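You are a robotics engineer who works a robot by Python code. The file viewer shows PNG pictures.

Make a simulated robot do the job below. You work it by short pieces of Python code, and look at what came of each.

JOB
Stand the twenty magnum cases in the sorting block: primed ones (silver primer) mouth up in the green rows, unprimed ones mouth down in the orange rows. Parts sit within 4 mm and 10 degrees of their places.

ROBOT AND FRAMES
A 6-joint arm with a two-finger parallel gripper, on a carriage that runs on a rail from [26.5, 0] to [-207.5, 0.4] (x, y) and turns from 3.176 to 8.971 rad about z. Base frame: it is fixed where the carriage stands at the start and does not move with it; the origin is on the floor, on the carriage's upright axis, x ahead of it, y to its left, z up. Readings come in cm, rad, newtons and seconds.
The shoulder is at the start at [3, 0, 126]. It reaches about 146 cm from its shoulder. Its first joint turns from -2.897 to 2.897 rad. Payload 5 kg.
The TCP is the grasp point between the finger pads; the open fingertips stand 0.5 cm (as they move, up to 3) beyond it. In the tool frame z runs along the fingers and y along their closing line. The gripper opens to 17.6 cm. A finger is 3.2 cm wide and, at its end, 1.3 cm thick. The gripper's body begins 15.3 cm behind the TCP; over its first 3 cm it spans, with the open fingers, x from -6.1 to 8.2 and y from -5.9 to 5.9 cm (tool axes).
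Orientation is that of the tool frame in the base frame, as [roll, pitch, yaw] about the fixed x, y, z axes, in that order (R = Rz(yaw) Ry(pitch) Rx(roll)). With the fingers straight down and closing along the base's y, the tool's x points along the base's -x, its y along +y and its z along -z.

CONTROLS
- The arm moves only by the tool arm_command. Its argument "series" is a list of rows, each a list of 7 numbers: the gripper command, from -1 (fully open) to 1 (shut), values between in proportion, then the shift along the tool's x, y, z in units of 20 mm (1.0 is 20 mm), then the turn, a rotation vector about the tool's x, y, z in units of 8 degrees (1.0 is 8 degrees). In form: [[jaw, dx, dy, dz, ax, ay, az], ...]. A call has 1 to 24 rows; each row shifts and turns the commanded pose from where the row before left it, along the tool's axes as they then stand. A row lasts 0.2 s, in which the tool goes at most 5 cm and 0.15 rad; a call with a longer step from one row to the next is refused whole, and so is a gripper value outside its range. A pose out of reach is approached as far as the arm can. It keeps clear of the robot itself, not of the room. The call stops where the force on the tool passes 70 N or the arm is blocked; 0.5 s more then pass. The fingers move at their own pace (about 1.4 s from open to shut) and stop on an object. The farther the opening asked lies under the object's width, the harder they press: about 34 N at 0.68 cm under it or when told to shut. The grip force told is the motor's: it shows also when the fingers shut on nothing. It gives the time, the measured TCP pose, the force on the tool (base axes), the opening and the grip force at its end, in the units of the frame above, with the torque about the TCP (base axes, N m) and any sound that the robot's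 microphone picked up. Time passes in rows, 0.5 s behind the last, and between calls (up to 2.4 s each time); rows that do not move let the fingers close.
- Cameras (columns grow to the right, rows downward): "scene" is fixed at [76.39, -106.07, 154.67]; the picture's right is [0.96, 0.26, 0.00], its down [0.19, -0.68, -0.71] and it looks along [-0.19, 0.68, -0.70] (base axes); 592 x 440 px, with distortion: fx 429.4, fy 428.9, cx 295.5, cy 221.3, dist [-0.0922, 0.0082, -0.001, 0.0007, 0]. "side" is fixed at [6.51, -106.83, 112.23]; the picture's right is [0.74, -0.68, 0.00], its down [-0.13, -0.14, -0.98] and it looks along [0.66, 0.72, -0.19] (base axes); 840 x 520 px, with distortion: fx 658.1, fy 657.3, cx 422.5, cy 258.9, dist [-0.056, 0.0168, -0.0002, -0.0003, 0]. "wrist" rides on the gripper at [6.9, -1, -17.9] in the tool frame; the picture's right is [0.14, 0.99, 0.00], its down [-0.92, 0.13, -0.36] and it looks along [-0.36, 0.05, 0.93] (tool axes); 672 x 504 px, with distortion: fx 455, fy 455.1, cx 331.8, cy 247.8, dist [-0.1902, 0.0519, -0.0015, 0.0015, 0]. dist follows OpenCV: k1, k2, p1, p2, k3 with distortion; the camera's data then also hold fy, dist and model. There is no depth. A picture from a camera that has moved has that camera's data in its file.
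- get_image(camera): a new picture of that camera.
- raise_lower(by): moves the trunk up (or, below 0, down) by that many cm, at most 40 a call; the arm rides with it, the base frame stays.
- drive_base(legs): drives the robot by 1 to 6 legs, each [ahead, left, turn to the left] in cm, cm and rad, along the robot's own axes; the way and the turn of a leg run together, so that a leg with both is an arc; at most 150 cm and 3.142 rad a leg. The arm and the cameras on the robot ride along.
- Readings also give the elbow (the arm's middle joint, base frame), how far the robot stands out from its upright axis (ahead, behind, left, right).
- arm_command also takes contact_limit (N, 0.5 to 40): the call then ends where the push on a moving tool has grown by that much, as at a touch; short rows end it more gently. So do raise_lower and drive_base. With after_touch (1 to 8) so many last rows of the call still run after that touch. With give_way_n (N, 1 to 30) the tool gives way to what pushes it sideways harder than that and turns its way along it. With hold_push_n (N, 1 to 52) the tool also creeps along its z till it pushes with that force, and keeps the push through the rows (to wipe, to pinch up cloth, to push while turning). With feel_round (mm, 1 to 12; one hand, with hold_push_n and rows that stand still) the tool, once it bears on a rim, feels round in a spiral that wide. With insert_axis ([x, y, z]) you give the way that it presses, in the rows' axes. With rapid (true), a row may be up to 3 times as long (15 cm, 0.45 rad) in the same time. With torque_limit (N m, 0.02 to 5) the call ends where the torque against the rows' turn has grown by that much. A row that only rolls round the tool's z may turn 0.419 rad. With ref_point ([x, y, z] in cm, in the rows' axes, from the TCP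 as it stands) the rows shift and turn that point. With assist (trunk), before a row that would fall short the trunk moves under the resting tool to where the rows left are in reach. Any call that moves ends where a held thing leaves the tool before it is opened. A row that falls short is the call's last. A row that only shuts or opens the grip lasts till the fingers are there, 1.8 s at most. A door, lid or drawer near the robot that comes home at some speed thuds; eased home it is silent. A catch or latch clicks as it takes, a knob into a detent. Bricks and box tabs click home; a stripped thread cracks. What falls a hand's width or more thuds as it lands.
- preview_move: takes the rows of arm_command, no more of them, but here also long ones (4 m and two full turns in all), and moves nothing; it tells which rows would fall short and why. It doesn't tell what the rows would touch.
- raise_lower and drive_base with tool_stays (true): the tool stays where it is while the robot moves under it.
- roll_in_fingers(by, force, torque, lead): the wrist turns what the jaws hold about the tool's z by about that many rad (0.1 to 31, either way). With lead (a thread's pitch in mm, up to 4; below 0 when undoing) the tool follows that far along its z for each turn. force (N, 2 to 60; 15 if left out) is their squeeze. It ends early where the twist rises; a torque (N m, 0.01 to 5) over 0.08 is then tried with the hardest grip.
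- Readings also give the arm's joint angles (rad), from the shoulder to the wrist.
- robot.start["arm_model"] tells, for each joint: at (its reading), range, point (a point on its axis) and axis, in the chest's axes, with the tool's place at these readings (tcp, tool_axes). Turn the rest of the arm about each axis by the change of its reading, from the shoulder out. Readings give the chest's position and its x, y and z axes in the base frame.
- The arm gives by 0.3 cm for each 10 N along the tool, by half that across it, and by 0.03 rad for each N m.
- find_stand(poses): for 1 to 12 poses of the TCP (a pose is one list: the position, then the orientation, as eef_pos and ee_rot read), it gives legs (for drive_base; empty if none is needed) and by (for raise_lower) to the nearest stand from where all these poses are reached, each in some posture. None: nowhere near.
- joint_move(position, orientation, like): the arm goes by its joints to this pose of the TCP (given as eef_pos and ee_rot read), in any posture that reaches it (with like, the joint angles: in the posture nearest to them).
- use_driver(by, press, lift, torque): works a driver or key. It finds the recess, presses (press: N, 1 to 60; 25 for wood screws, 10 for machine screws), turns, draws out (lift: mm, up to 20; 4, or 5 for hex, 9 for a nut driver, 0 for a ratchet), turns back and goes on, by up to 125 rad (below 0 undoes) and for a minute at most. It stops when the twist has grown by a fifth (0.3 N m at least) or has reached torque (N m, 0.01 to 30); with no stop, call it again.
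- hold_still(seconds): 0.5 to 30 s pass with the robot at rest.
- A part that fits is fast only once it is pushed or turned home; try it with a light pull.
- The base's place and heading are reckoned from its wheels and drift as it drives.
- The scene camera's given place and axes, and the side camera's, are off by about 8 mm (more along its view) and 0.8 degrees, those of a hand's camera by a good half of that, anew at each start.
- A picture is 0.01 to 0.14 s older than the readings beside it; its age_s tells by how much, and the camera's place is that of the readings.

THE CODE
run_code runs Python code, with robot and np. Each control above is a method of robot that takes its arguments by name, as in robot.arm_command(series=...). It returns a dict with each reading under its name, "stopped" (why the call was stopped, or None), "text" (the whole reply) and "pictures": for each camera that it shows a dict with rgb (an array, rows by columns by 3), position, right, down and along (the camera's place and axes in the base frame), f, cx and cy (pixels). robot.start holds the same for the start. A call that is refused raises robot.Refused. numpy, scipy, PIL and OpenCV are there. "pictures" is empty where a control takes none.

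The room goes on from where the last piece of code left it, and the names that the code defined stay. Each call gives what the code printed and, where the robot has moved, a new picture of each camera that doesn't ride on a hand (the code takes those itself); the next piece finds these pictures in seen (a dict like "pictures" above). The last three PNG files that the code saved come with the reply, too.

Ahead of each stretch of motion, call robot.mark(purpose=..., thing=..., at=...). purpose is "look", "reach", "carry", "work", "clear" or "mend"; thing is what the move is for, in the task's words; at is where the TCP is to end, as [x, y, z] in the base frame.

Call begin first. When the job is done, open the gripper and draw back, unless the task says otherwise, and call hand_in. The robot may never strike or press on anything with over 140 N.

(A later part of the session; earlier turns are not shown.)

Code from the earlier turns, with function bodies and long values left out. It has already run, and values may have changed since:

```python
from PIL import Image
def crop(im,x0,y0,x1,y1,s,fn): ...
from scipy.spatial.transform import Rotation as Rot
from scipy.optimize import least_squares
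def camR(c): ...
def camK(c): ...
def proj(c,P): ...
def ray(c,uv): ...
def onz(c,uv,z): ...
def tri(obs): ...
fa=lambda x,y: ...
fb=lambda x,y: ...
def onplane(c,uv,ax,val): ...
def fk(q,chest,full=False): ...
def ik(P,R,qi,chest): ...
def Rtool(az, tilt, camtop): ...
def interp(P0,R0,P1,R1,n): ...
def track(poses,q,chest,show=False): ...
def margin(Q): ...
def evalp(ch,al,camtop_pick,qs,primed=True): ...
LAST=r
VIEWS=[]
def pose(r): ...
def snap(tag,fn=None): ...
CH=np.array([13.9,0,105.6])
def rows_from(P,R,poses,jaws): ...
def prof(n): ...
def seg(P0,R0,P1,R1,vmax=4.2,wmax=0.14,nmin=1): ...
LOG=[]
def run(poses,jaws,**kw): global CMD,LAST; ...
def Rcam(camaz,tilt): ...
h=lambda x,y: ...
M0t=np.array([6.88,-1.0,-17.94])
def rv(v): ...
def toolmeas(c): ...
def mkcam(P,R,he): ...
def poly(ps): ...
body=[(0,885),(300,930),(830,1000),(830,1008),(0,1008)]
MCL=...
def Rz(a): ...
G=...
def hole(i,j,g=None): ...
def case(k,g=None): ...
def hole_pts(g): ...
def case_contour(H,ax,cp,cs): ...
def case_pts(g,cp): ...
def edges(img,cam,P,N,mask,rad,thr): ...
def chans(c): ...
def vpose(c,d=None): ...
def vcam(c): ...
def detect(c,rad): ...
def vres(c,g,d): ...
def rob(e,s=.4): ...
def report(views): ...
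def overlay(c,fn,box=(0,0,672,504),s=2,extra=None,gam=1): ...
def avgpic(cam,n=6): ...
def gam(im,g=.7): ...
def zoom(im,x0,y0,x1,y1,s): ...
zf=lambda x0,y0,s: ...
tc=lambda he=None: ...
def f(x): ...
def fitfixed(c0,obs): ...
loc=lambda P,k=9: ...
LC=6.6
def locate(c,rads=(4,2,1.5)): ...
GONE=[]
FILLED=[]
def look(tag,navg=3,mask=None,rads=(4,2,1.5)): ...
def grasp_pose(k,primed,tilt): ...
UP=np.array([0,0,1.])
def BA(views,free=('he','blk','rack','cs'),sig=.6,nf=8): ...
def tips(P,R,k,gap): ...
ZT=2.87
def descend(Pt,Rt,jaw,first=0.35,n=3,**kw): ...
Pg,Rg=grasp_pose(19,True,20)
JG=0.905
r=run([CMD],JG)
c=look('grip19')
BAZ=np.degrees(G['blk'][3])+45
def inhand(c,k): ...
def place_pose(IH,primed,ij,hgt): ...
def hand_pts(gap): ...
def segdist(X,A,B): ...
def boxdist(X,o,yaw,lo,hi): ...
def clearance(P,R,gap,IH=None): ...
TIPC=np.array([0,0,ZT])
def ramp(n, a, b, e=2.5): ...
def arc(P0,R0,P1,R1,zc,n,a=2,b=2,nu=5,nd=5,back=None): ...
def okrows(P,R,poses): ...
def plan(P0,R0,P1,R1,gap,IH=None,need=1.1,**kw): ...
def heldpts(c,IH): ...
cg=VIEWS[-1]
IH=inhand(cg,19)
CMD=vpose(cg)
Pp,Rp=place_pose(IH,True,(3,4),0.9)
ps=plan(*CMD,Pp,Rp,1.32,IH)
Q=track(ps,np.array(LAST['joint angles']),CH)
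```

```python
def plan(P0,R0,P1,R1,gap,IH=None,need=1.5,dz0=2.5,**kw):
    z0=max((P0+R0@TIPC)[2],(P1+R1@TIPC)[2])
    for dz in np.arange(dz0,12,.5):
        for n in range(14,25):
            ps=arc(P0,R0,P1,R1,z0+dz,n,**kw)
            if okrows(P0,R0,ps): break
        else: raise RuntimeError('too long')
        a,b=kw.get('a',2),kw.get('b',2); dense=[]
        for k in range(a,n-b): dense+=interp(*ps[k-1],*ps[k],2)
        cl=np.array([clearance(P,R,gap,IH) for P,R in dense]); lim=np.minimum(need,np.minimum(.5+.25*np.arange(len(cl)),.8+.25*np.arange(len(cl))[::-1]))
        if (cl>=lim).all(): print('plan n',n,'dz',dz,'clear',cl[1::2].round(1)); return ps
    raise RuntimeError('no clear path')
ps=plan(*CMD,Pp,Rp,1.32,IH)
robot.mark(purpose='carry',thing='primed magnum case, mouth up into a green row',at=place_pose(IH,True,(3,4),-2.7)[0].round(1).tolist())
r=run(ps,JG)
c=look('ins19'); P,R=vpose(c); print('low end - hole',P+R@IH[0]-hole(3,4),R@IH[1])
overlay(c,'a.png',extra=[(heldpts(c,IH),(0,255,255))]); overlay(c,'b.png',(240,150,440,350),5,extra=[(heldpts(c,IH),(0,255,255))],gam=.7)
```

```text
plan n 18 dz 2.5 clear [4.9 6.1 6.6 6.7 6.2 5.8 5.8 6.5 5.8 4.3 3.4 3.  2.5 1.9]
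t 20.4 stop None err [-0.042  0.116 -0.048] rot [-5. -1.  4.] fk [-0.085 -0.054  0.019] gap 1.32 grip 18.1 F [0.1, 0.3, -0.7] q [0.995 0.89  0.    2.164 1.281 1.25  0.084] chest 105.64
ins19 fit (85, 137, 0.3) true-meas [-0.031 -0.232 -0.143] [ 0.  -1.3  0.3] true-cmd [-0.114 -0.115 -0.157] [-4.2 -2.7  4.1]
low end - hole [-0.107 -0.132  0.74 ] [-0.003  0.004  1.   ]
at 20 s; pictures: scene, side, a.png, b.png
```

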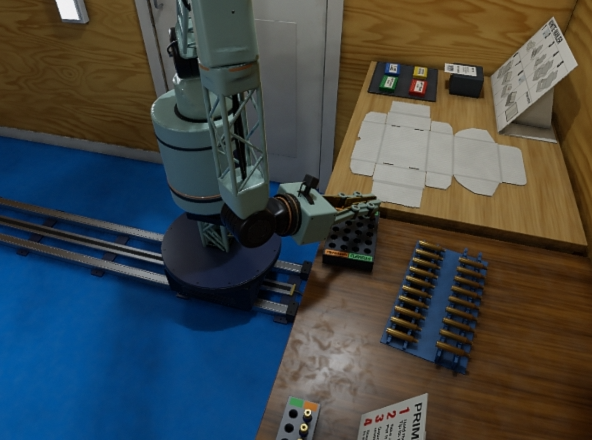

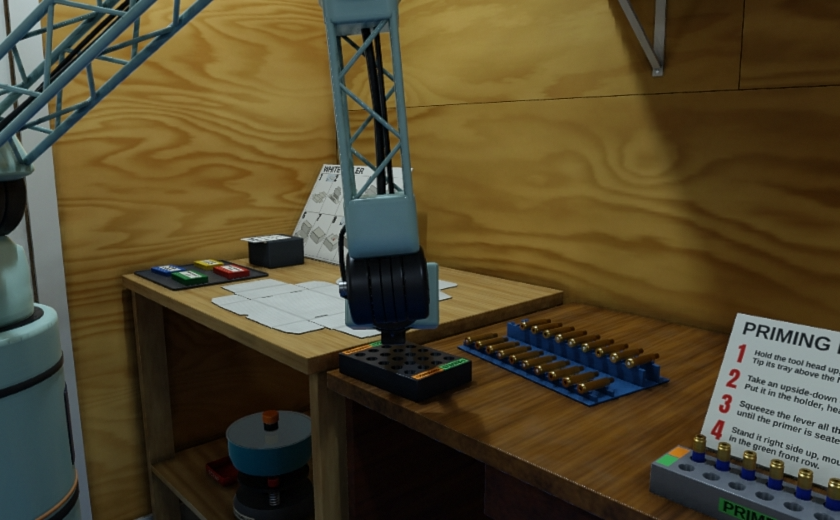

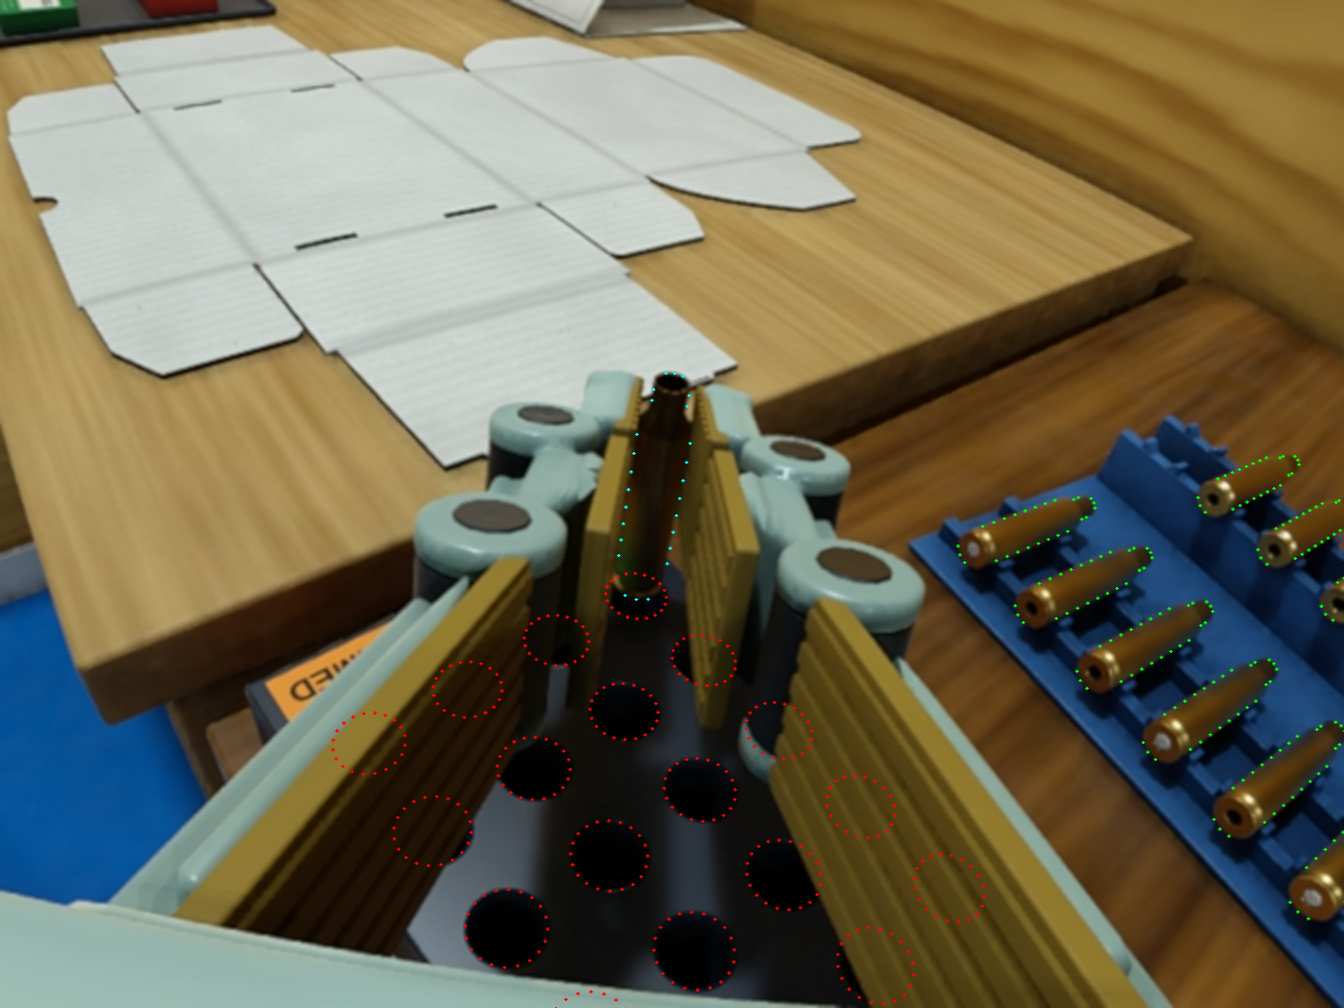

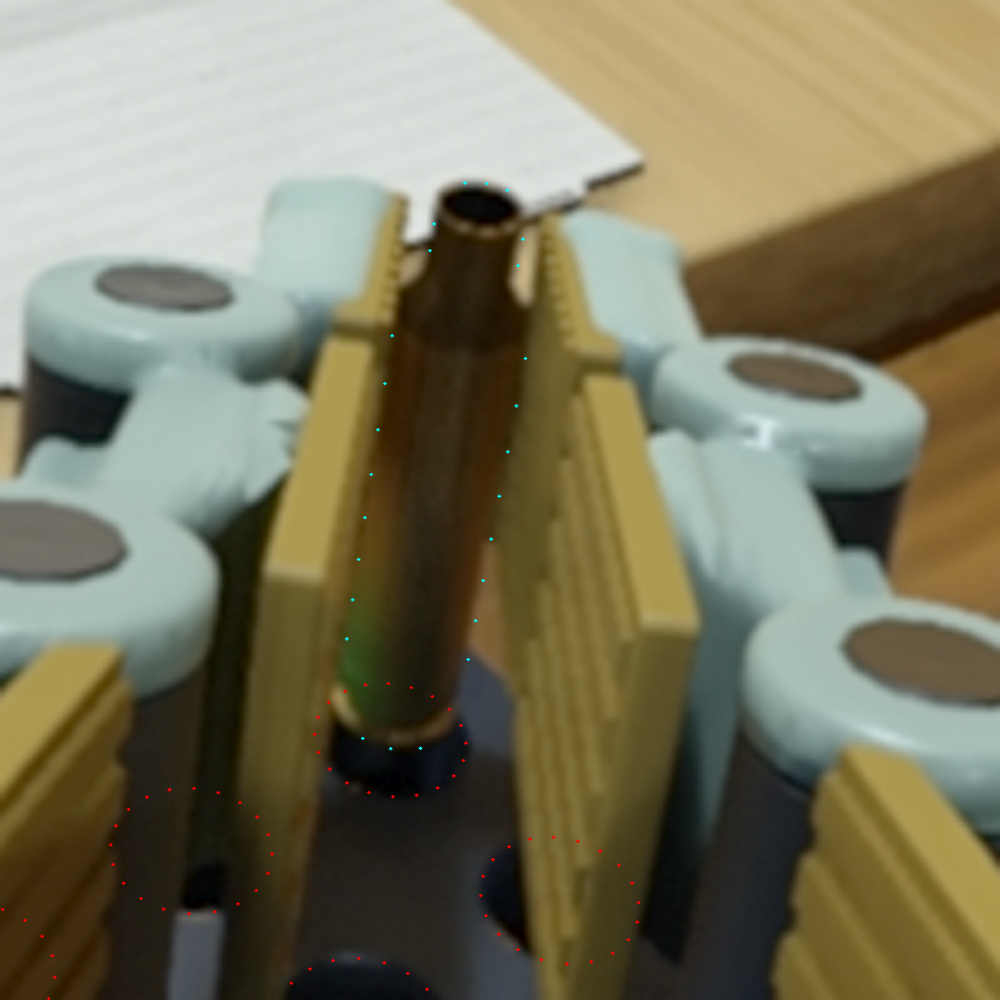

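```python
CAL=[v for v in VIEWS if v['tag']!='grip19']
for it in range(2):
    for v in CAL: detect(v,1.5)
    s=BA(CAL)
report(CAL); locate(cg); IH=inhand(cg,19); print(IH)
c=VIEWS[-1]; P,R=vpose(c); print('low end - hole',P+R@IH[0]-hole(3,4),R@IH[1])
print('eef',c['P']-P,'cam',c['position']-R@M0t-P,'fk',fk(np.array(LAST['joint angles']),np.array(LAST['chest position']))[0]-P)
overlay(c,'b.png',(220,260,440,500),4,extra=[(heldpts(c,IH),(0,255,255))],gam=.5)
```

```text
he [-0.1052, 0.1326, -0.1113, -0.0022, -0.0003, -0.0053]
blk [65.6337, -38.2767, 78.8051, 0.0496, 2.7977, 0.856]
rack [81.2057, -56.9311, -0.1732, 2.9981, 10.0202, 77.2827, 79.0771]
cs [6.573, 0.6581, 0.6459, 0.4137]
stand [(399, 0.17), (255, 0.24)] [-0.011  0.002  0.015] [-0.1  0.6 -0.6]
v1 [(394, 0.08), (341, 0.16)] [-0.043  0.065  0.007] [-0.3 -0.4  0.6]
v2 [(391, 0.17), (352, 0.16)] [ 0.013  0.003 -0.01 ] [-0.2 -0.3 -0.5]
v3 [(116, 0.11), (337, 0.2)] [-0.014  0.07   0.016] [0.1 0.5 0.1]
pre19 [(353, 0.2), (229, 0.27)] [ 0.068  0.058 -0.005] [-0.5  0.1  0. ]
at19 [(276, 0.18), (200, 0.3)] [-0.02  -0.048  0.075] [ 0.3  0.5 -0.1]
ins19 [(82, 0.49), (138, 0.3)] [ 0.007 -0.15  -0.097] [ 0.2 -0.8  0.3]
(array([-4.443,  0.   ,  4.278]), array([ 0.942,  0.   , -0.337]))
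low end - hole [-0.122 -0.135  0.754] [-0.002  0.004  1.   ]
eef [0.034 0.149 0.062] cam [-0.041  0.155  0.142] fk [-0.009 -0.021  0.13 ]
at 20 s; pictures: b.png
```

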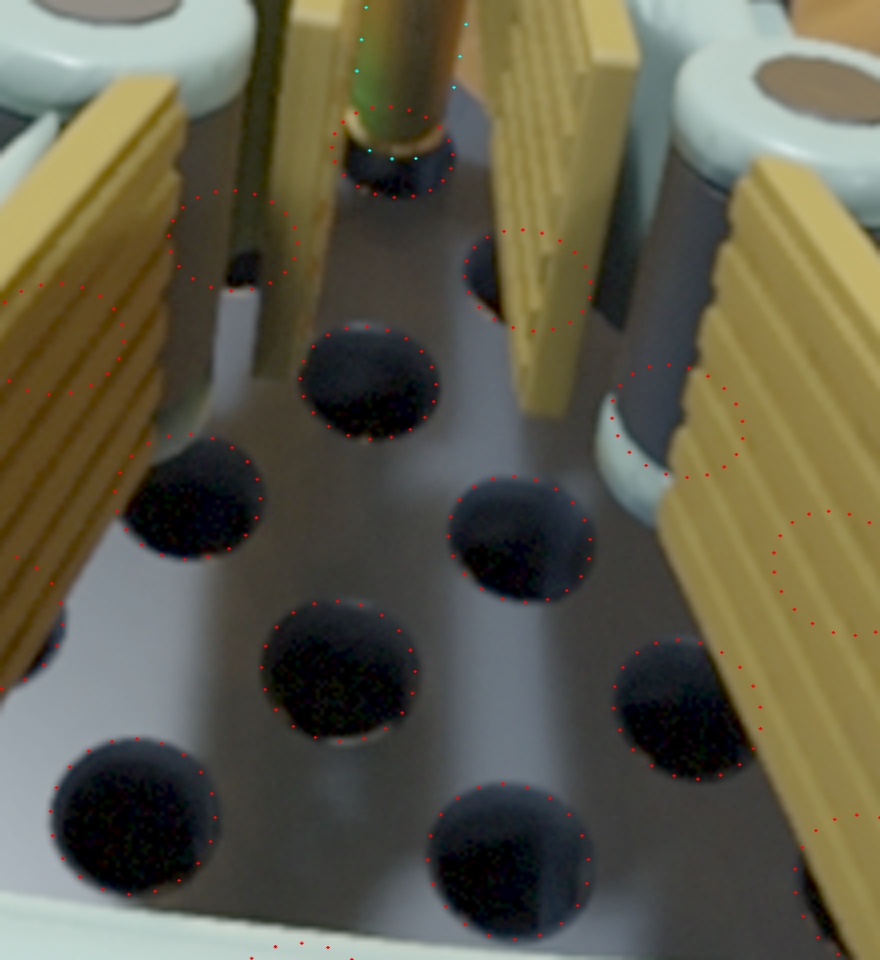

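```python
CMD=vpose(c)
zs=[0.45,0.05,-.45,-.95,-1.45,-1.85]+list(np.arange(-2.0,-3.01,-.1))
r=run([place_pose(IH,True,(3,4),z) for z in zs],JG,contact_limit=3.5); print(r['text'])
c=look('in19'); P,R=vpose(c); print('low end - hole',P+R@IH[0]-hole(3,4),R@IH[1])
overlay(c,'a.png',(220,150,440,400),4,extra=[(heldpts(c,IH),(0,255,255))],gam=.6)
```

```text
t 24.8 stop stopped in row 17: the force on the tool changed by as much as was asked; the commanded pose now lies on the row's line, as far along as the tool got err [0.057 0.13  0.231] rot [3. 1. 2.] fk [-0.065 -0.005  0.282] gap 1.32 grip 18.5 F [1.2, 0.4, 0.2] q [0.993 0.951 0.    2.15  1.297 1.239 0.044] chest 105.64
time_s: 24.8
eef_pos: [71.82, -28.43, 81.66]
ee_rot: [-3.133, -1.229, 0.829]
ft_force: [1.2, 0.4, 0.2]
torque: [0.05, -0.01, 0.02]
finger_gap: 1.32
grasp_force: 18.5
joint angles: [0.993, 0.951, 0.0, 2.15, 1.297, 1.239, 0.044]
elbow: [47.48, -46.38, 139.49]
joints allow a turn about the tool's z of: [2.967, -2.967]
trunk travel left (down, up): [-2.3, 32.7]
robot x, y, heading: [14.05, 0.1, 0.003]
stands out: [61.3, 244.5, 35.0, 58.8]
chest position: [13.91, -0.03, 105.64]
chest axes: [[1.0, 0.0011, 0.0], [-0.0011, 1.0, 0.0], [0.0, 0.0, 1.0]]
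stopped in row 17: the force on the tool changed by as much as was asked; the commanded pose now lies on the row's line, as far along as the tool got
in19 fit (39, 96, 0.27) true-meas [-0.06  -0.092 -0.081] [ 0.4 -1.1 -1.6] true-cmd [-0.12  -0.116 -0.079] [-0.1  0.2 -1.3]
low end - hole [-0.07   0.033 -2.844] [ 0.001 -0.003  1.   ]
at 25 s; pictures: scene, side, a.png
```

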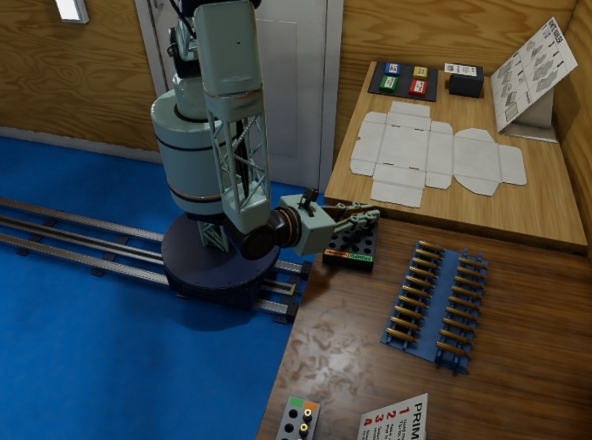

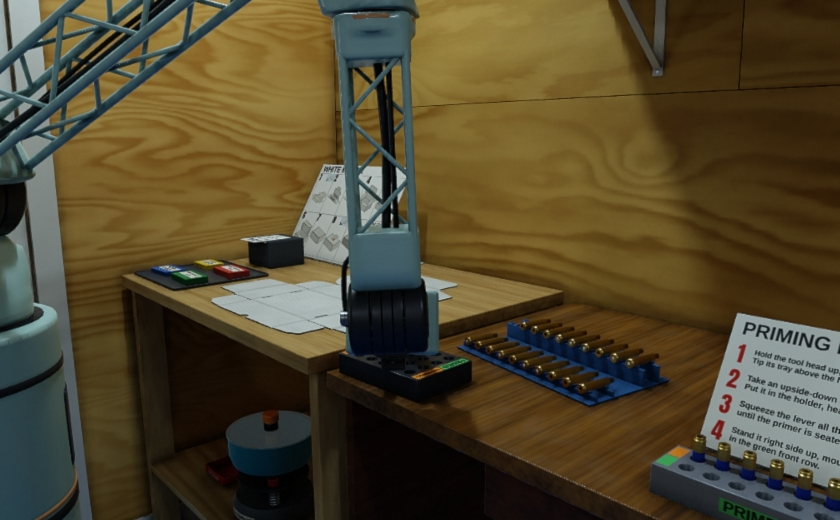

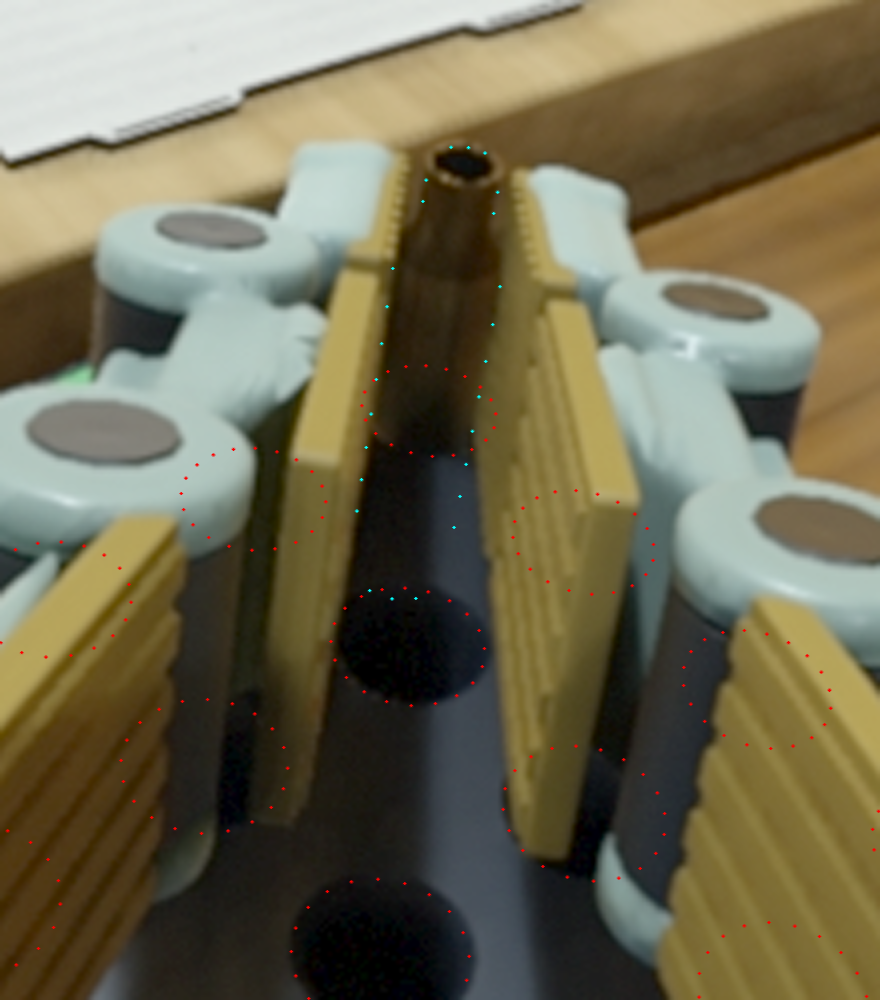

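```python
MGR=poly([body,[(585,370),(643,375),(612,600),(590,710),(548,730),(490,790),(400,955),(100,905),(415,595),(413,510),(488,480),(488,410)],[(700,385),(750,392),(850,460),(925,580),(925,680),(1150,1008),(845,1008),(740,760),(698,728),(675,520)],[(640,370),(700,375),(664,596),(610,596)]])
def detect(c,rad):
    gi,ci=chans(c); cam=vcam(c); HP,HN=hole_pts(G)
    i,uv,n=edges(gi,cam,HP,HN,c['mask'],rad,2.5); d=HP[i]-cam['position']; d/=np.linalg.norm(d,axis=1)[:,None]
    k=~np.isin(i//20,c['filled'])&((d*HN[i]).sum(1)<0.3)
    if c['filled']:
        for f_ in c['filled']:
            o=hole(*divmod(f_,5)); a,b=proj(cam,[o,o+3.8*UP]); t=np.clip((uv-a)@(b-a)/((b-a)@(b-a)),0,1)
            k&=np.linalg.norm(uv-a-t[:,None]*(b-a),axis=1)>0.85*455/np.linalg.norm(o-cam['position'])+2
    c['eh']=(i[k],uv[k],n[k])
    i,uv,n=edges(ci,cam,*case_pts(G,cam['position']),c['mask'],rad,7); k=~np.isin(i//26,c['gone'])&(i%26<23); c['ec']=(i[k],uv[k],n[k])
BIAS={'P':[VIEWS[4]['d'],VIEWS[5]['d']],'U':[],'B':[VIEWS[-2]['d'],VIEWS[-1]['d']]}
def locate(c,rads=(4,2,1.5),d0=np.zeros(6)):
    for rad in rads:
        detect(c,rad); HP=hole_pts(G)[0][c['eh'][0]]; CP=case_pts(G,vcam(c)['position'])[0][c['ec'][0]]
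        PP=np.vstack([HP,CP]); uv=np.vstack([c['eh'][1],c['ec'][1]]); n=np.vstack([c['eh'][2],c['ec'][2]])
        if len(PP)==0: return vpose(c)
        s=least_squares(lambda d:np.r_[rob(((proj(mkcam(*vpose(c,d),G['he']),PP)-uv)*n).sum(1),.25*rad)/.6,(d-d0)/np.array([.07]*3+[.0015]*3)],c['d'],x_scale=[1,1,1,.03,.03,.03]); c['d']=s.x
    c['fit']=(len(HP),len(CP),round(float(np.median(np.abs(s.fun[:-6]))*.6),2))
    return vpose(c)
def look(tag,zone,mask=None,navg=3):
    global CMD
    c=snap(tag); c['rgb']=np.clip(avgpic('wrist',navg)+.5,0,255).astype(np.uint8)
    d0=np.mean(BIAS[zone],0) if BIAS[zone] else np.zeros(6)
    c['Pm'],c['Rm']=toolmeas(c); c['d']=d0.copy(); c['mask']=MCL if mask is None else mask; c['gone']=list(GONE); c['filled']=list(FILLED); c['cmd']=CMD; c['r']=LAST
    P,R=locate(c,d0=d0); BIAS[zone].append(c['d'])
    print('  ',tag,'fit',c.get('fit'),'true-meas',c['d'][:3],np.round(1000*c['d'][3:],1),'true-cmd',P-CMD[0],np.round(1000*Rot.from_matrix(R@CMD[1].T).as_rotvec(),1))
    CMD=(P,R); return c
def run(poses,jaws,**kw):
    global LAST,CMD
    if np.isscalar(jaws): jaws=[jaws]*len(poses)
    r=robot.arm_command(series=rows_from(CMD[0],CMD[1],poses,jaws),**kw); LAST=r
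    P,R=pose(r); T=poses[-1]; LOG.append((T,r))
    extra=[l for l in r['text'].split('\n') if l.split(':')[0] not in ('time_s','eef_pos','ee_rot','ft_force','torque','finger_gap','grasp_force','joint angles','elbow',"joints allow a turn about the tool's z of",'trunk travel left (down, up)','robot x, y, heading','stands out','chest position','chest axes')]
    print('t',r['time_s'],'err',(P-T[0]).round(2),'gap',r['finger_gap'],'grip',r['grasp_force'],'F',r['ft_force'],'q567',np.array(r['joint angles'])[4:].round(2),[e[:110] for e in extra])
    CMD=T if r['stopped'] is None else (P,R)
    return r
def grasp_pose(k,primed,tilt):
    H,ax=case(k); az=np.degrees(G['rack'][2]); t=np.tan(np.radians(tilt))
    if primed: R=Rcam(az,tilt); sc=6.2; d=0.06+(sc-4.75)*t
    else: R=Rcam(az+180,tilt); sc=0.0; d=0.06+(0.8-sc)*t
    return H+sc*ax-[0,0,d]-R@np.array([1.6,0,ZT]),R
def arc(P0,R0,P1,R1,zc,n,a=2,b=2,nu=5,nd=5,back=0):
    A=P0+R0@TIPC; B=P1+R1@TIPC; w=Rot.from_matrix(R1@R0.T).as_rotvec()
    hh=ramp(n,a,n-b,4); rr=ramp(n,a,n-b,2); i=np.arange(1,n+1)
    su=np.sin(np.pi/2*np.clip((i-.35)/(nu-.35),0,1)); sd_=np.sin(np.pi/2*np.clip((n-i)/nd,0,1))**1.3
    u=R0[:,2]*[1,1,0]; u=u/np.linalg.norm(u); out=[]
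    for k in range(n):
        A_=A-back*u*min(1,(k+1)/3)
        X=A_+(B-A_)*hh[k]; X[2]=zc+(A[2]-zc)*(1-su[k])+(B[2]-zc)*(1-sd_[k]); R=rv(w*rr[k])@R0
        out.append((X-R@TIPC,R))
    return out
JO=0.805; JR=0.745
PRIMED={3,4,6,9,10,11,13,14,15,19}; TILT={True:20,False:17}
name=lambda k:('primed' if k in PRIMED else 'unprimed')+' magnum case'
def release(k,ij):
    robot.mark(purpose='clear',thing=name(k),at=CMD[0].round(1).tolist())
    r=run([CMD],JR); FILLED.append(ij[0]*5+ij[1]); return r
def approach(k,a=3):
    pr=k in PRIMED; Pg,Rg=grasp_pose(k,pr,TILT[pr])
    ps=plan(*CMD,Pg+2.2*UP,Rg,2.24,None,dz0=3,a=a,b=1,nu=4,nd=5,back=1.2)
    pv=robot.preview_move(series=rows_from(*CMD,ps+[(Pg,Rg)] if len(ps)<24 else ps,[JO]*30))['text']; assert 'every row is in reach' in pv,pv
    robot.mark(purpose='reach',thing=name(k),at=Pg.round(1).tolist())
    r=run(ps,[JR]*7+[JO]*(len(ps)-7)); assert r['stopped'] is None
    c=look('pre%d'%k,'P' if pr else 'U'); print('   tips',tips(*CMD,k,1.72)[[0,1]].round(2).tolist()); return c
r=release(19,(3,4)); c=look('rel19','B'); overlay(c,'b.png',(220,150,440,400),4,gam=.6)
c=approach(9); overlay(c,'a.png',gam=.8)
```

```text
t 25.3 err [ 0.    0.   -0.01] gap 2.17 grip 0.1 F [0.4, 0.0, 0.2] q567 [1.3  1.24 0.04] ['mean force: [0.4, 0.11, -0.04]']
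   rel19 fit (46, 89, 0.27) true-meas [-0.057 -0.1   -0.096] [ 0.7 -1.3 -0.8] true-cmd [-0.116 -0.123 -0.099] [ 0.2 -0.1 -0.5]
plan n 18 dz 5.5 clear [2.2 2.  2.  2.5 3.5 4.8 6.3 7.9 7.6 7.6 7.3 6.  4.2 2.4]
t 29.4 err [0.23 0.05 0.03] gap 1.69 grip 0.1 F [-0.3, -0.2, 0.3] q567 [-0.08  1.18  2.99] []
   pre9 fit (140, 173, 0.18) true-meas [ 0.091 -0.088  0.021] [-0.4  0.5  0. ] true-cmd [ 0.209 -0.003  0.109] [-6.   4.2 -2.5]
   tips [[6.4, 0.87, 1.71], [6.4, -0.85, 1.73]]
at 29 s; pictures: scene, side, b.png, a.png
```

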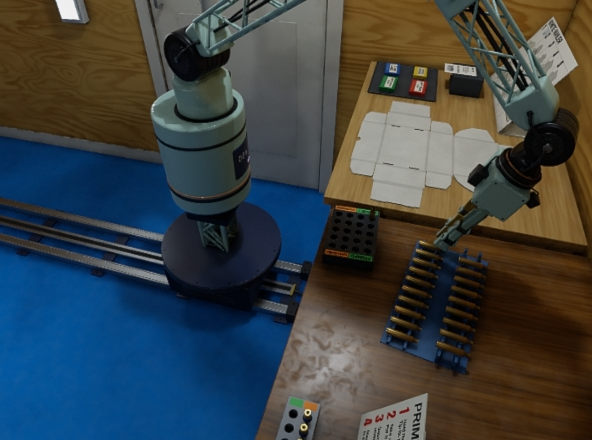

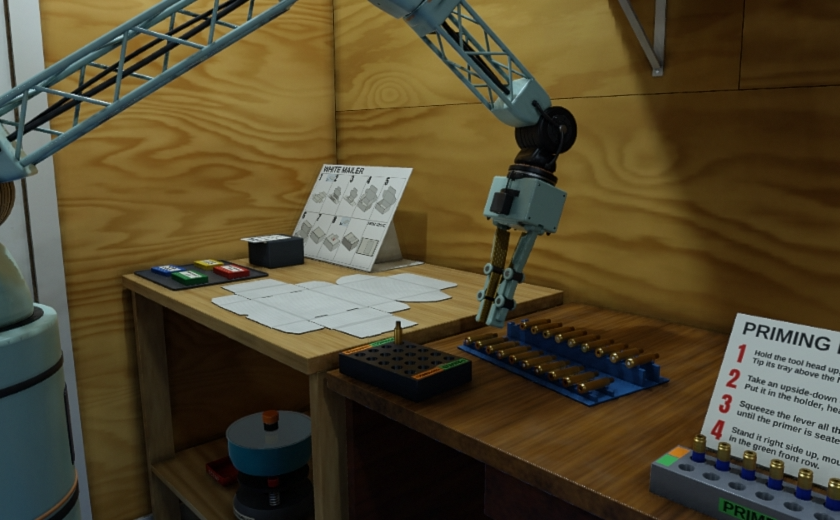

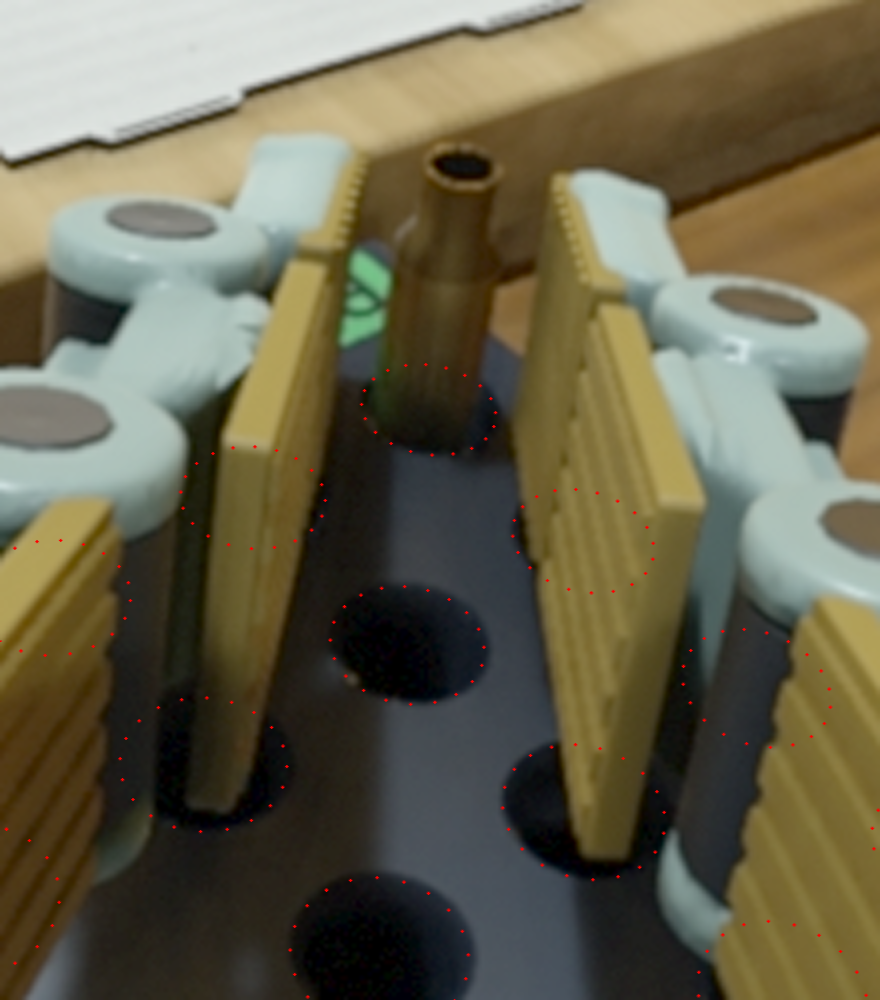

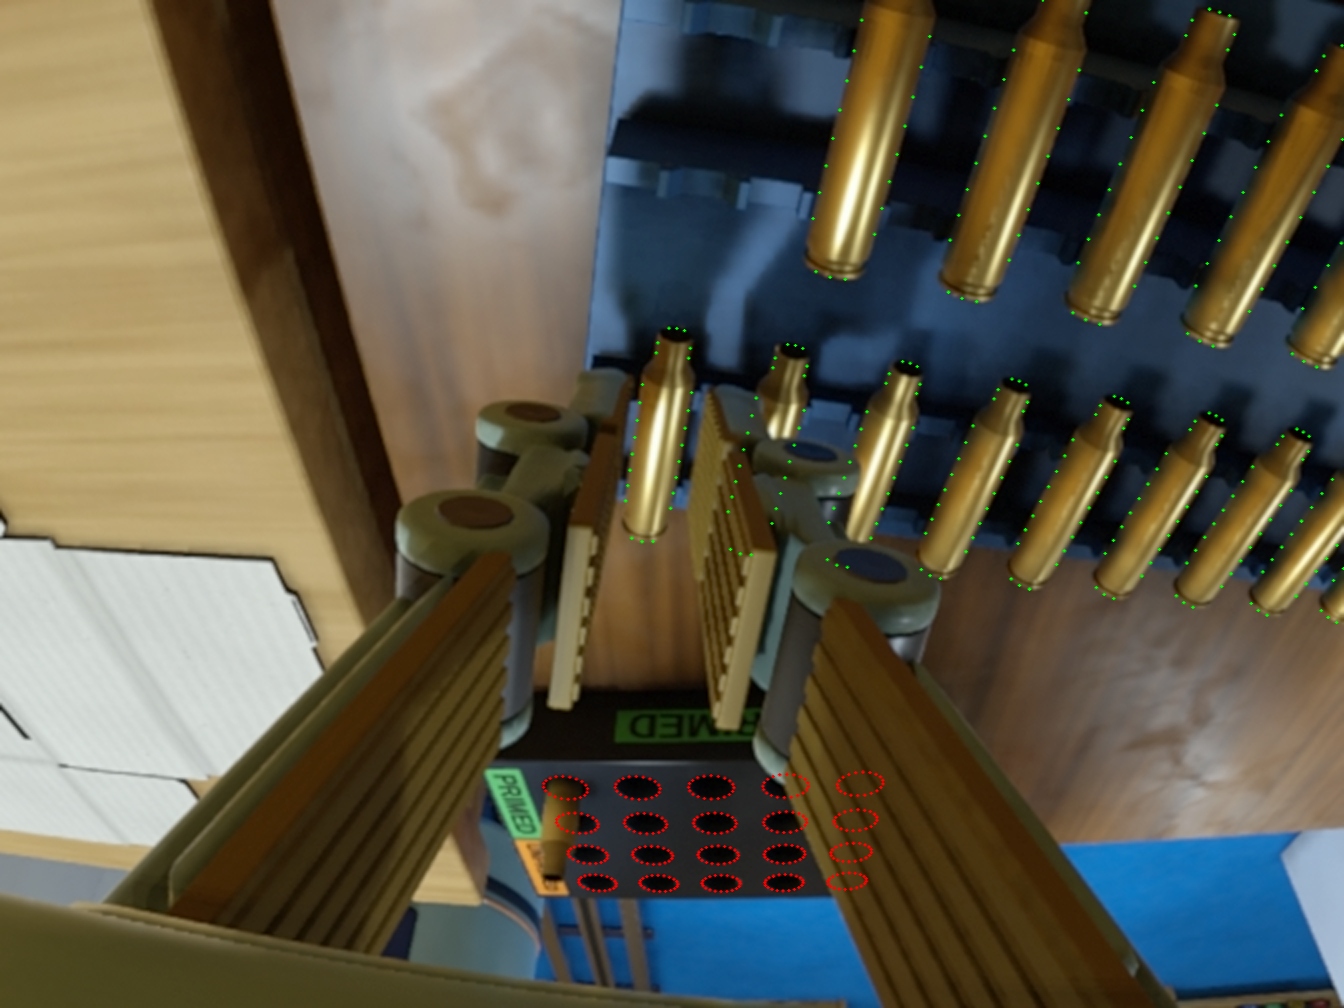

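```python
def pick(k):
    global IH
    pr=k in PRIMED; Pg,Rg=grasp_pose(k,pr,TILT[pr]); dz=CMD[0][2]-Pg[2]
    hs=[dz-.4,.62*(dz-.4)+.1,.7,.3,.08,0]
    r=run([(Pg+z*UP,Rg) for z in hs]+[(Pg,Rg)],[JO]*len(hs)+[JG],contact_limit=4)
    if r['stopped']:
        c=look('at%d'%k,'P' if pr else 'U'); t=tips(*CMD,k,1.72); print('   touched; tips',t[[0,1]].round(2).tolist())
        assert CMD[0][2]-Pg[2]<0.2 and abs(t[:,1].mean())<.2
        r=run([CMD],JG)
    assert 1.15<r['finger_gap']<1.45 and r['grasp_force']>10
    c=look('grip%d'%k,'P' if pr else 'U',MGR); print('   tips',tips(*CMD,k,r['finger_gap'])[[0,1]].round(2).tolist())
    IH=inhand(c,k); GONE.append(k); return c
DEPTH=2.72
def lowend(k,ij):
    P,R=CMD; return P+R@(IH[0] if k in PRIMED else IH[0]+LC*IH[1])-hole(*ij)
def carry(k,ij):
    pr=k in PRIMED; Pp,Rp=place_pose(IH,pr,ij,0.9)
    ps=plan(*CMD,Pp,Rp,1.32,IH)
    pv=robot.preview_move(series=rows_from(*CMD,ps,[JG]*30))['text']; assert 'every row is in reach' in pv,pv
    robot.mark(purpose='carry',thing=name(k)+(', mouth up into a green row' if pr else ', mouth down into an orange row'),at=place_pose(IH,pr,ij,-DEPTH)[0].round(1).tolist())
    r=run(ps,JG); assert r['stopped'] is None and 1.15<r['finger_gap']<1.45
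    c=look('ins%d'%k,'B',MGR); print('   low end - hole',lowend(k,ij).round(2),'clear at depth',round(clearance(*place_pose(IH,pr,ij,-DEPTH),2.24),2)); return c
def insert(k,ij):
    pr=k in PRIMED; z0=lowend(k,ij)[2]
    zs=[max(z0-.35,.4),0.1,-.4,-.9,-1.4,-1.9,-DEPTH+.4,-DEPTH+.12,-DEPTH]
    r=run([place_pose(IH,pr,ij,z) for z in zs],JG,contact_limit=3.5)
    c=look('in%d'%k,'B',MGR); e=lowend(k,ij); print('   low end - hole',e.round(2)); assert e[2]<-2.45; return c
c=pick(9); c=carry(9,(3,3)); overlay(c,'a.png',(220,150,440,400),4,extra=[(heldpts(c,IH),(0,255,255))],gam=.6)
```

```text
t 31.5 err [-0.06  0.12  0.01] gap 1.35 grip 18.1 F [-0.1, 0.8, 1.2] q567 [-0.07  1.14  2.98] []
   grip9 fit (131, 136, 0.19) true-meas [ 0.055 -0.067  0.016] [-1.1 -0.8  0.6] true-cmd [-0.135  0.048 -0.029] [ 4.5 -3.5 -1.7]
   tips [[6.07, 0.72, -0.61], [6.07, -0.63, -0.62]]
plan n 18 dz 2.5 clear [6.2 7.4 7.6 7.5 7.7 6.7 5.6 4.6 3.7 2.9 2.2 1.8 1.5 1.4]
t 35.6 err [-0.07 -0.16 -0.16] gap 1.35 grip 17.8 F [0.2, 0.0, -0.6] q567 [1.24 1.26 0.13] []
   ins9 fit (81, 140, 0.27) true-meas [-0.044 -0.032 -0.038] [ 0.4 -1.6 -0.8] true-cmd [-0.081 -0.176 -0.136] [-4.4 -1.3  2.4]
   low end - hole [-0.08 -0.2   0.76] clear at depth 0.31
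at 36 s; pictures: scene, side, a.png
```

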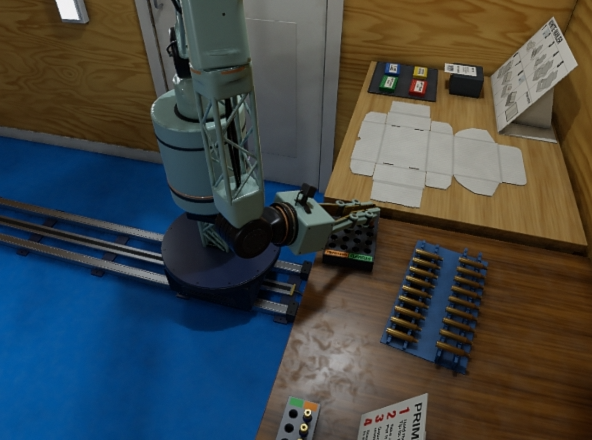

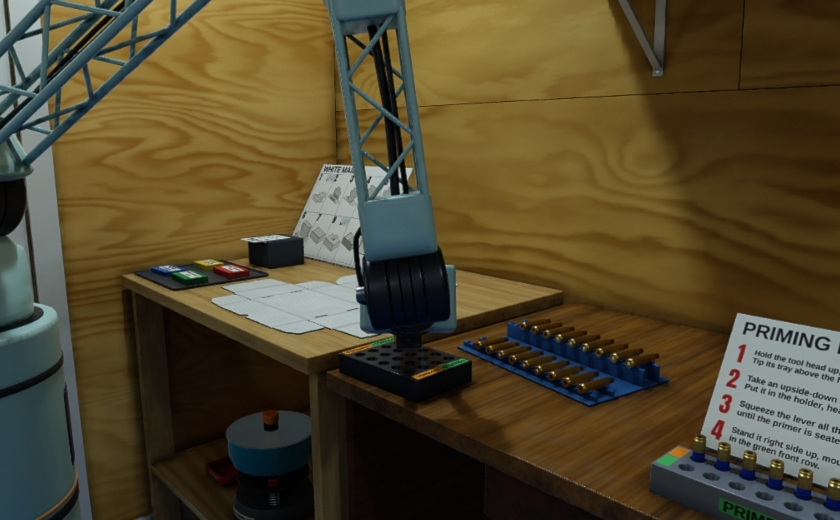

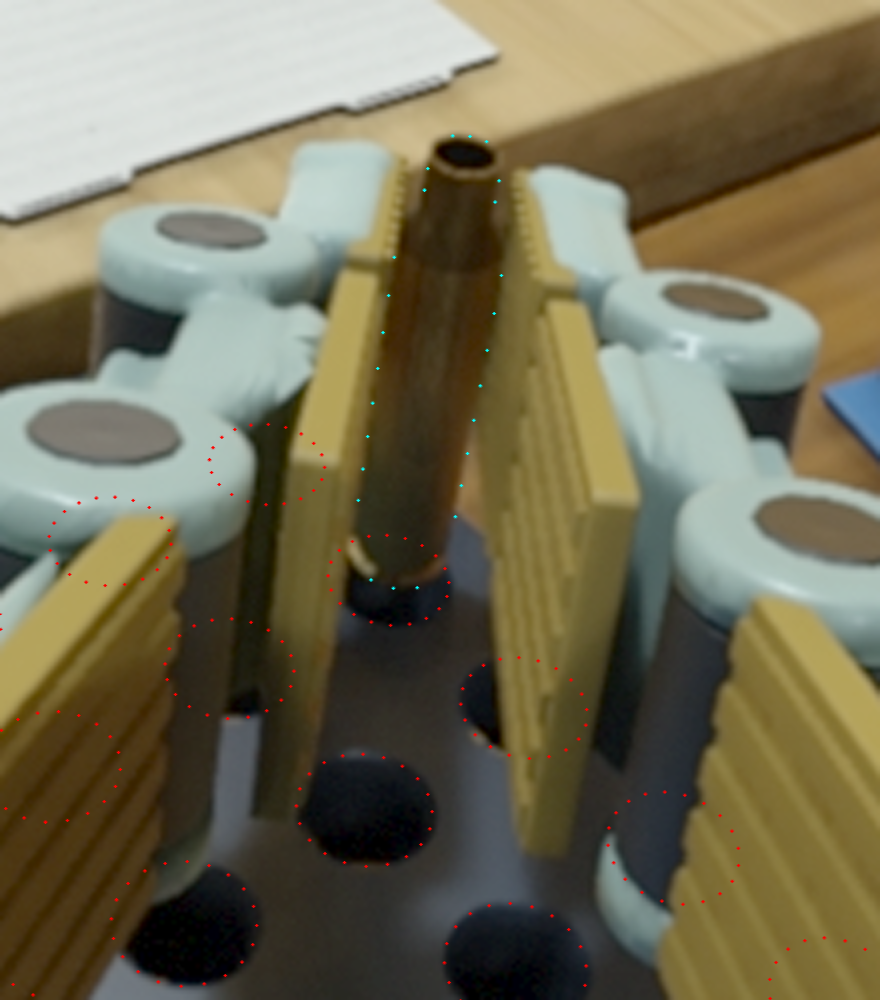

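```python
def strip(cs,fn,box=(230,160,430,380),s=2.5):
    ims=[]
    for c,ih in cs:
        overlay(c,'tmp_.jpg',box,s,extra=[(heldpts(c,ih),(0,255,255))] if ih is not None else None,gam=.6); ims.append(np.array(Image.open('tmp_.jpg')))
    rows=[np.hstack(ims[i:i+3]+[np.zeros_like(ims[0])]*(3-len(ims[i:i+3]))) for i in range(0,len(ims),3)]
    Image.fromarray(np.vstack(rows)).save(fn)
c1=insert(9,(3,3)); release(9,(3,3)); c2_=look('rel9','B'); c3_=approach(6)
strip([(c1,IH),(c2_,None),(c3_,None)],'a.png'); overlay(c3_,'b.png',gam=.8)
```

```text
t 37.7 err [0.1  0.09 0.13] gap 1.35 grip 17.4 F [-1.1, -0.3, -0.2] q567 [1.26 1.25 0.1 ] []
   in9 fit (55, 100, 0.26) true-meas [-0.075 -0.053 -0.054] [-0.4 -1.2 -1.9] true-cmd [0.013 0.02  0.073] [ 4.  -0.7  0. ]
   low end - hole [ 0.02  0.04 -2.64]
t 38.4 err [0.08 0.07 0.06] gap 2.25 grip 0.0 F [-0.8, 0.0, -0.5] q567 [1.26 1.25 0.1 ] ['mean force: [-0.19, 0.38, -0.02]']
   rel9 fit (64, 100, 0.27) true-meas [-0.08  -0.038 -0.064] [-0.7 -1.6 -2.8] true-cmd [-0.007  0.017 -0.004] [-0.8 -0.1 -1. ]
plan n 18 dz 5.0 clear [1.9 1.9 1.9 2.4 3.5 4.9 6.4 7.4 7.2 7.3 7.  5.8 4.1 2.3]
t 42.6 err [-0.06  0.22  0.  ] gap 1.76 grip 0.1 F [-0.5, -0.8, 0.4] q567 [-0.1   1.21  2.91] []
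   pre6 fit (112, 237, 0.21) true-meas [ 0.103 -0.004  0.077] [-1.8 -0.1  1.4] true-cmd [0.032 0.182 0.061] [-0.8  0.7  0.7]
   tips [[6.2, 1.05, 1.67], [6.2, -0.67, 1.67]]
at 43 s; pictures: scene, side, a.png, b.png
```

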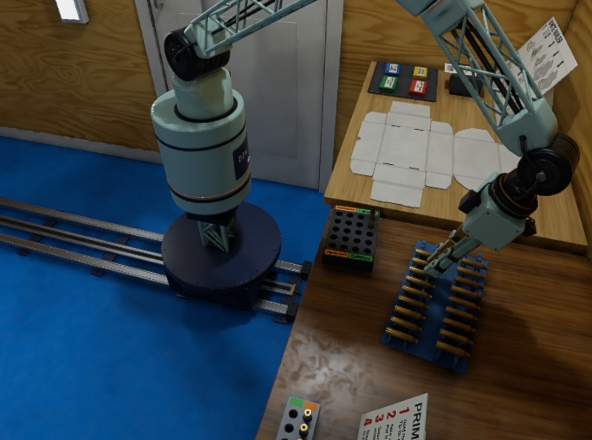

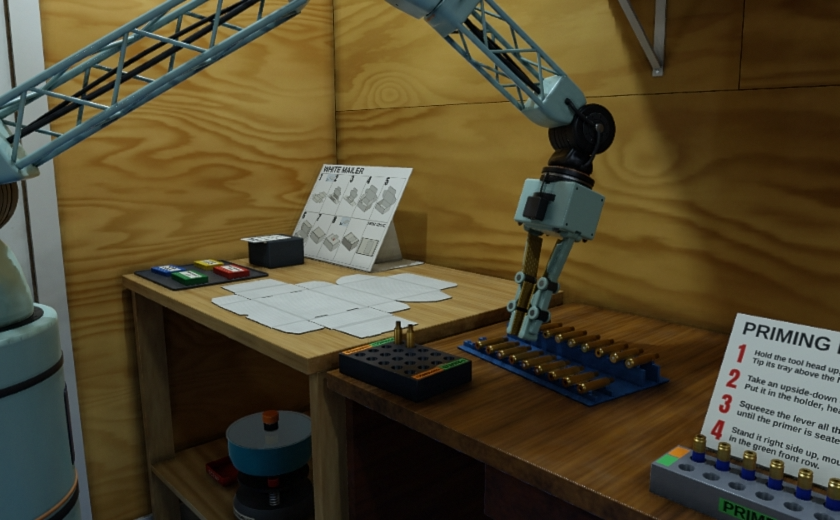

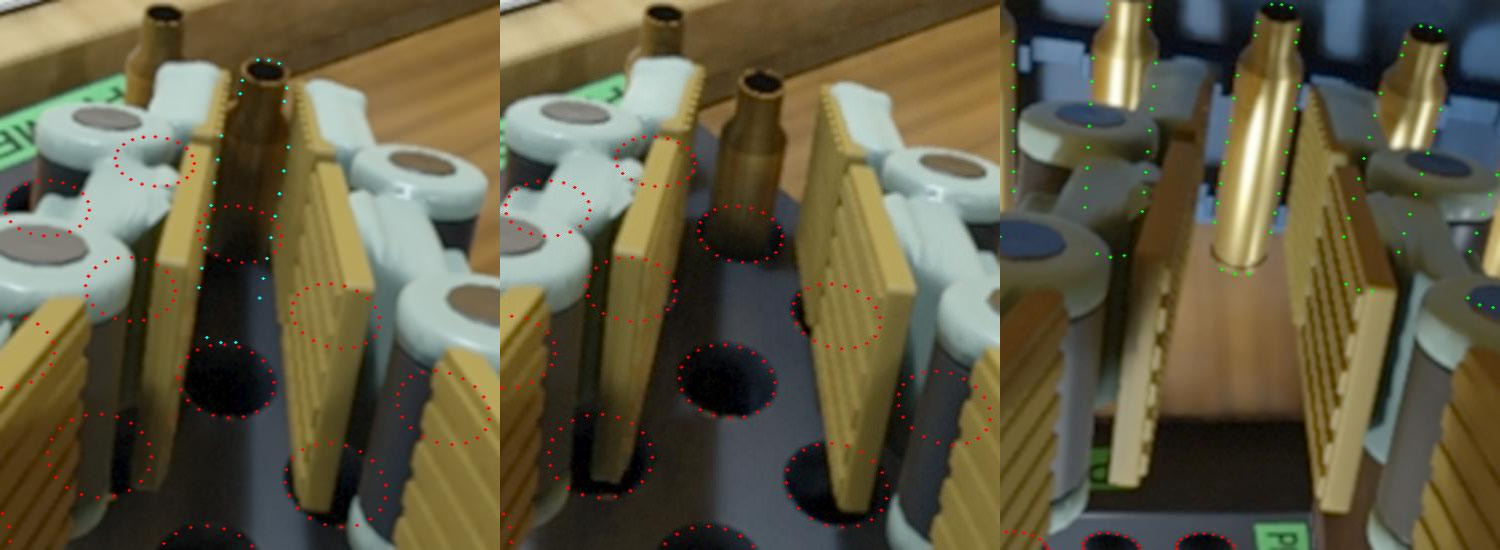

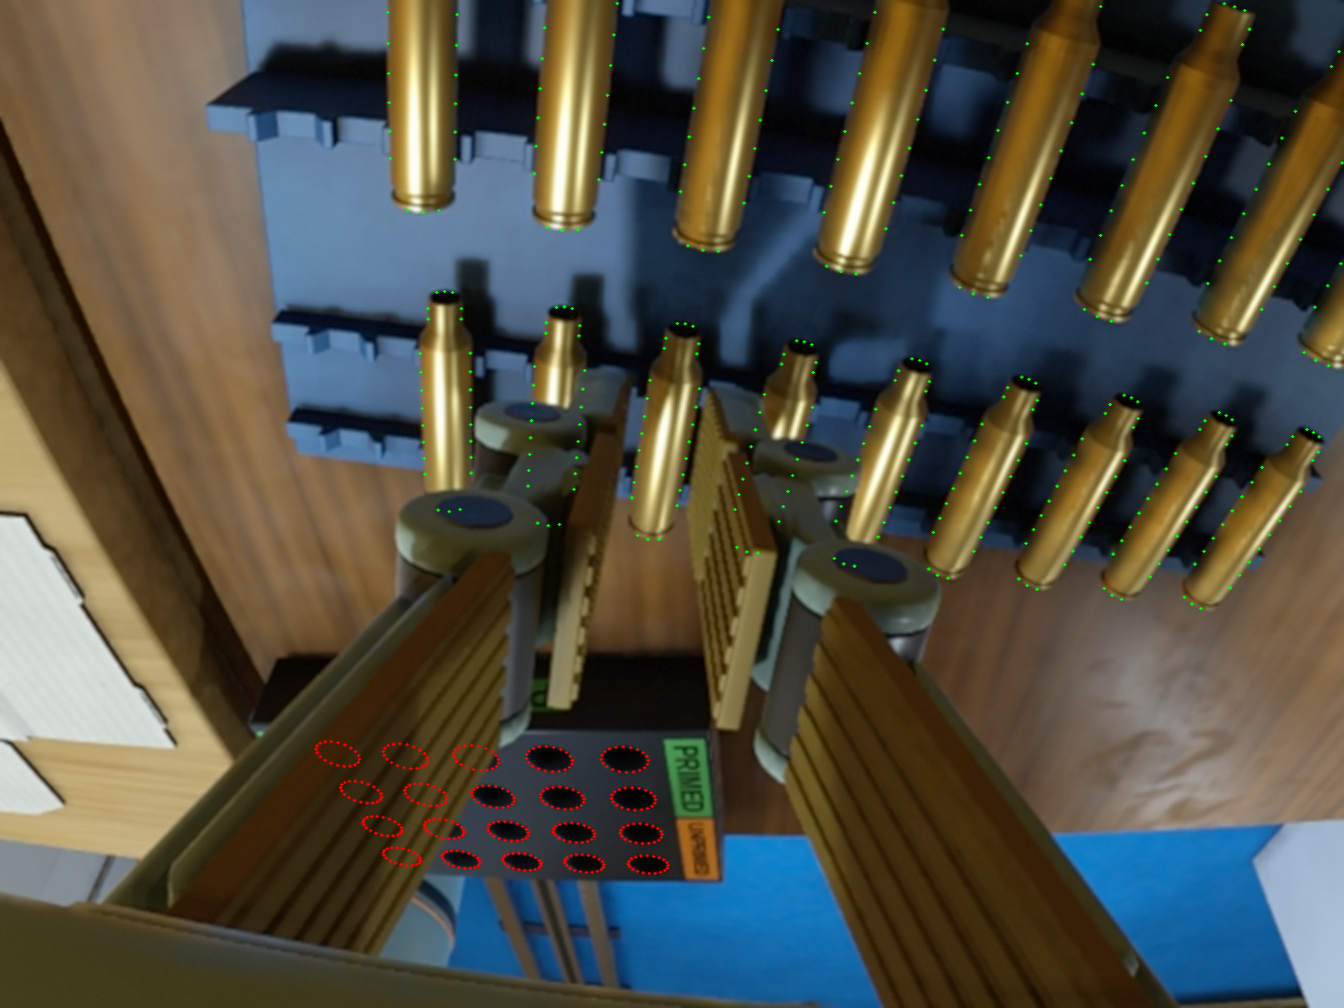

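```python
DEPTH=2.78
cg=pick(6); c=carry(6,(3,2)); strip([(cg,IH),(c,IH)],'a.png')
```

```text
t 44.7 err [ 0.04 -0.04 -0.06] gap 1.32 grip 18.6 F [0.4, 0.8, 0.2] q567 [-0.11  1.18  2.91] []
   grip6 fit (127, 197, 0.22) true-meas [ 0.064 -0.008  0.083] [-1.6 -0.2  1.3] true-cmd [ 0.062 -0.047  0.017] [-0.3 -0.1  0.9]
   tips [[6.27, 0.63, -0.57], [6.27, -0.69, -0.57]]
plan n 18 dz 2.5 clear [6.1 7.6 7.8 7.7 7.  6.  5.2 4.4 3.9 3.5 2.9 2.2 1.7 1.4]
t 48.8 err [ 0.03 -0.02 -0.07] gap 1.32 grip 18.9 F [0.0, 0.3, 0.0] q567 [1.21 1.28 0.18] []
   ins6 fit (87, 159, 0.27) true-meas [-0.11  -0.062 -0.049] [-1.3 -2.9 -3.5] true-cmd [-0.063 -0.064 -0.11 ] [-1.2 -2.  -3.5]
   low end - hole [-0.04 -0.08  0.79] clear at depth 0.46
at 49 s; pictures: scene, side, a.png
```

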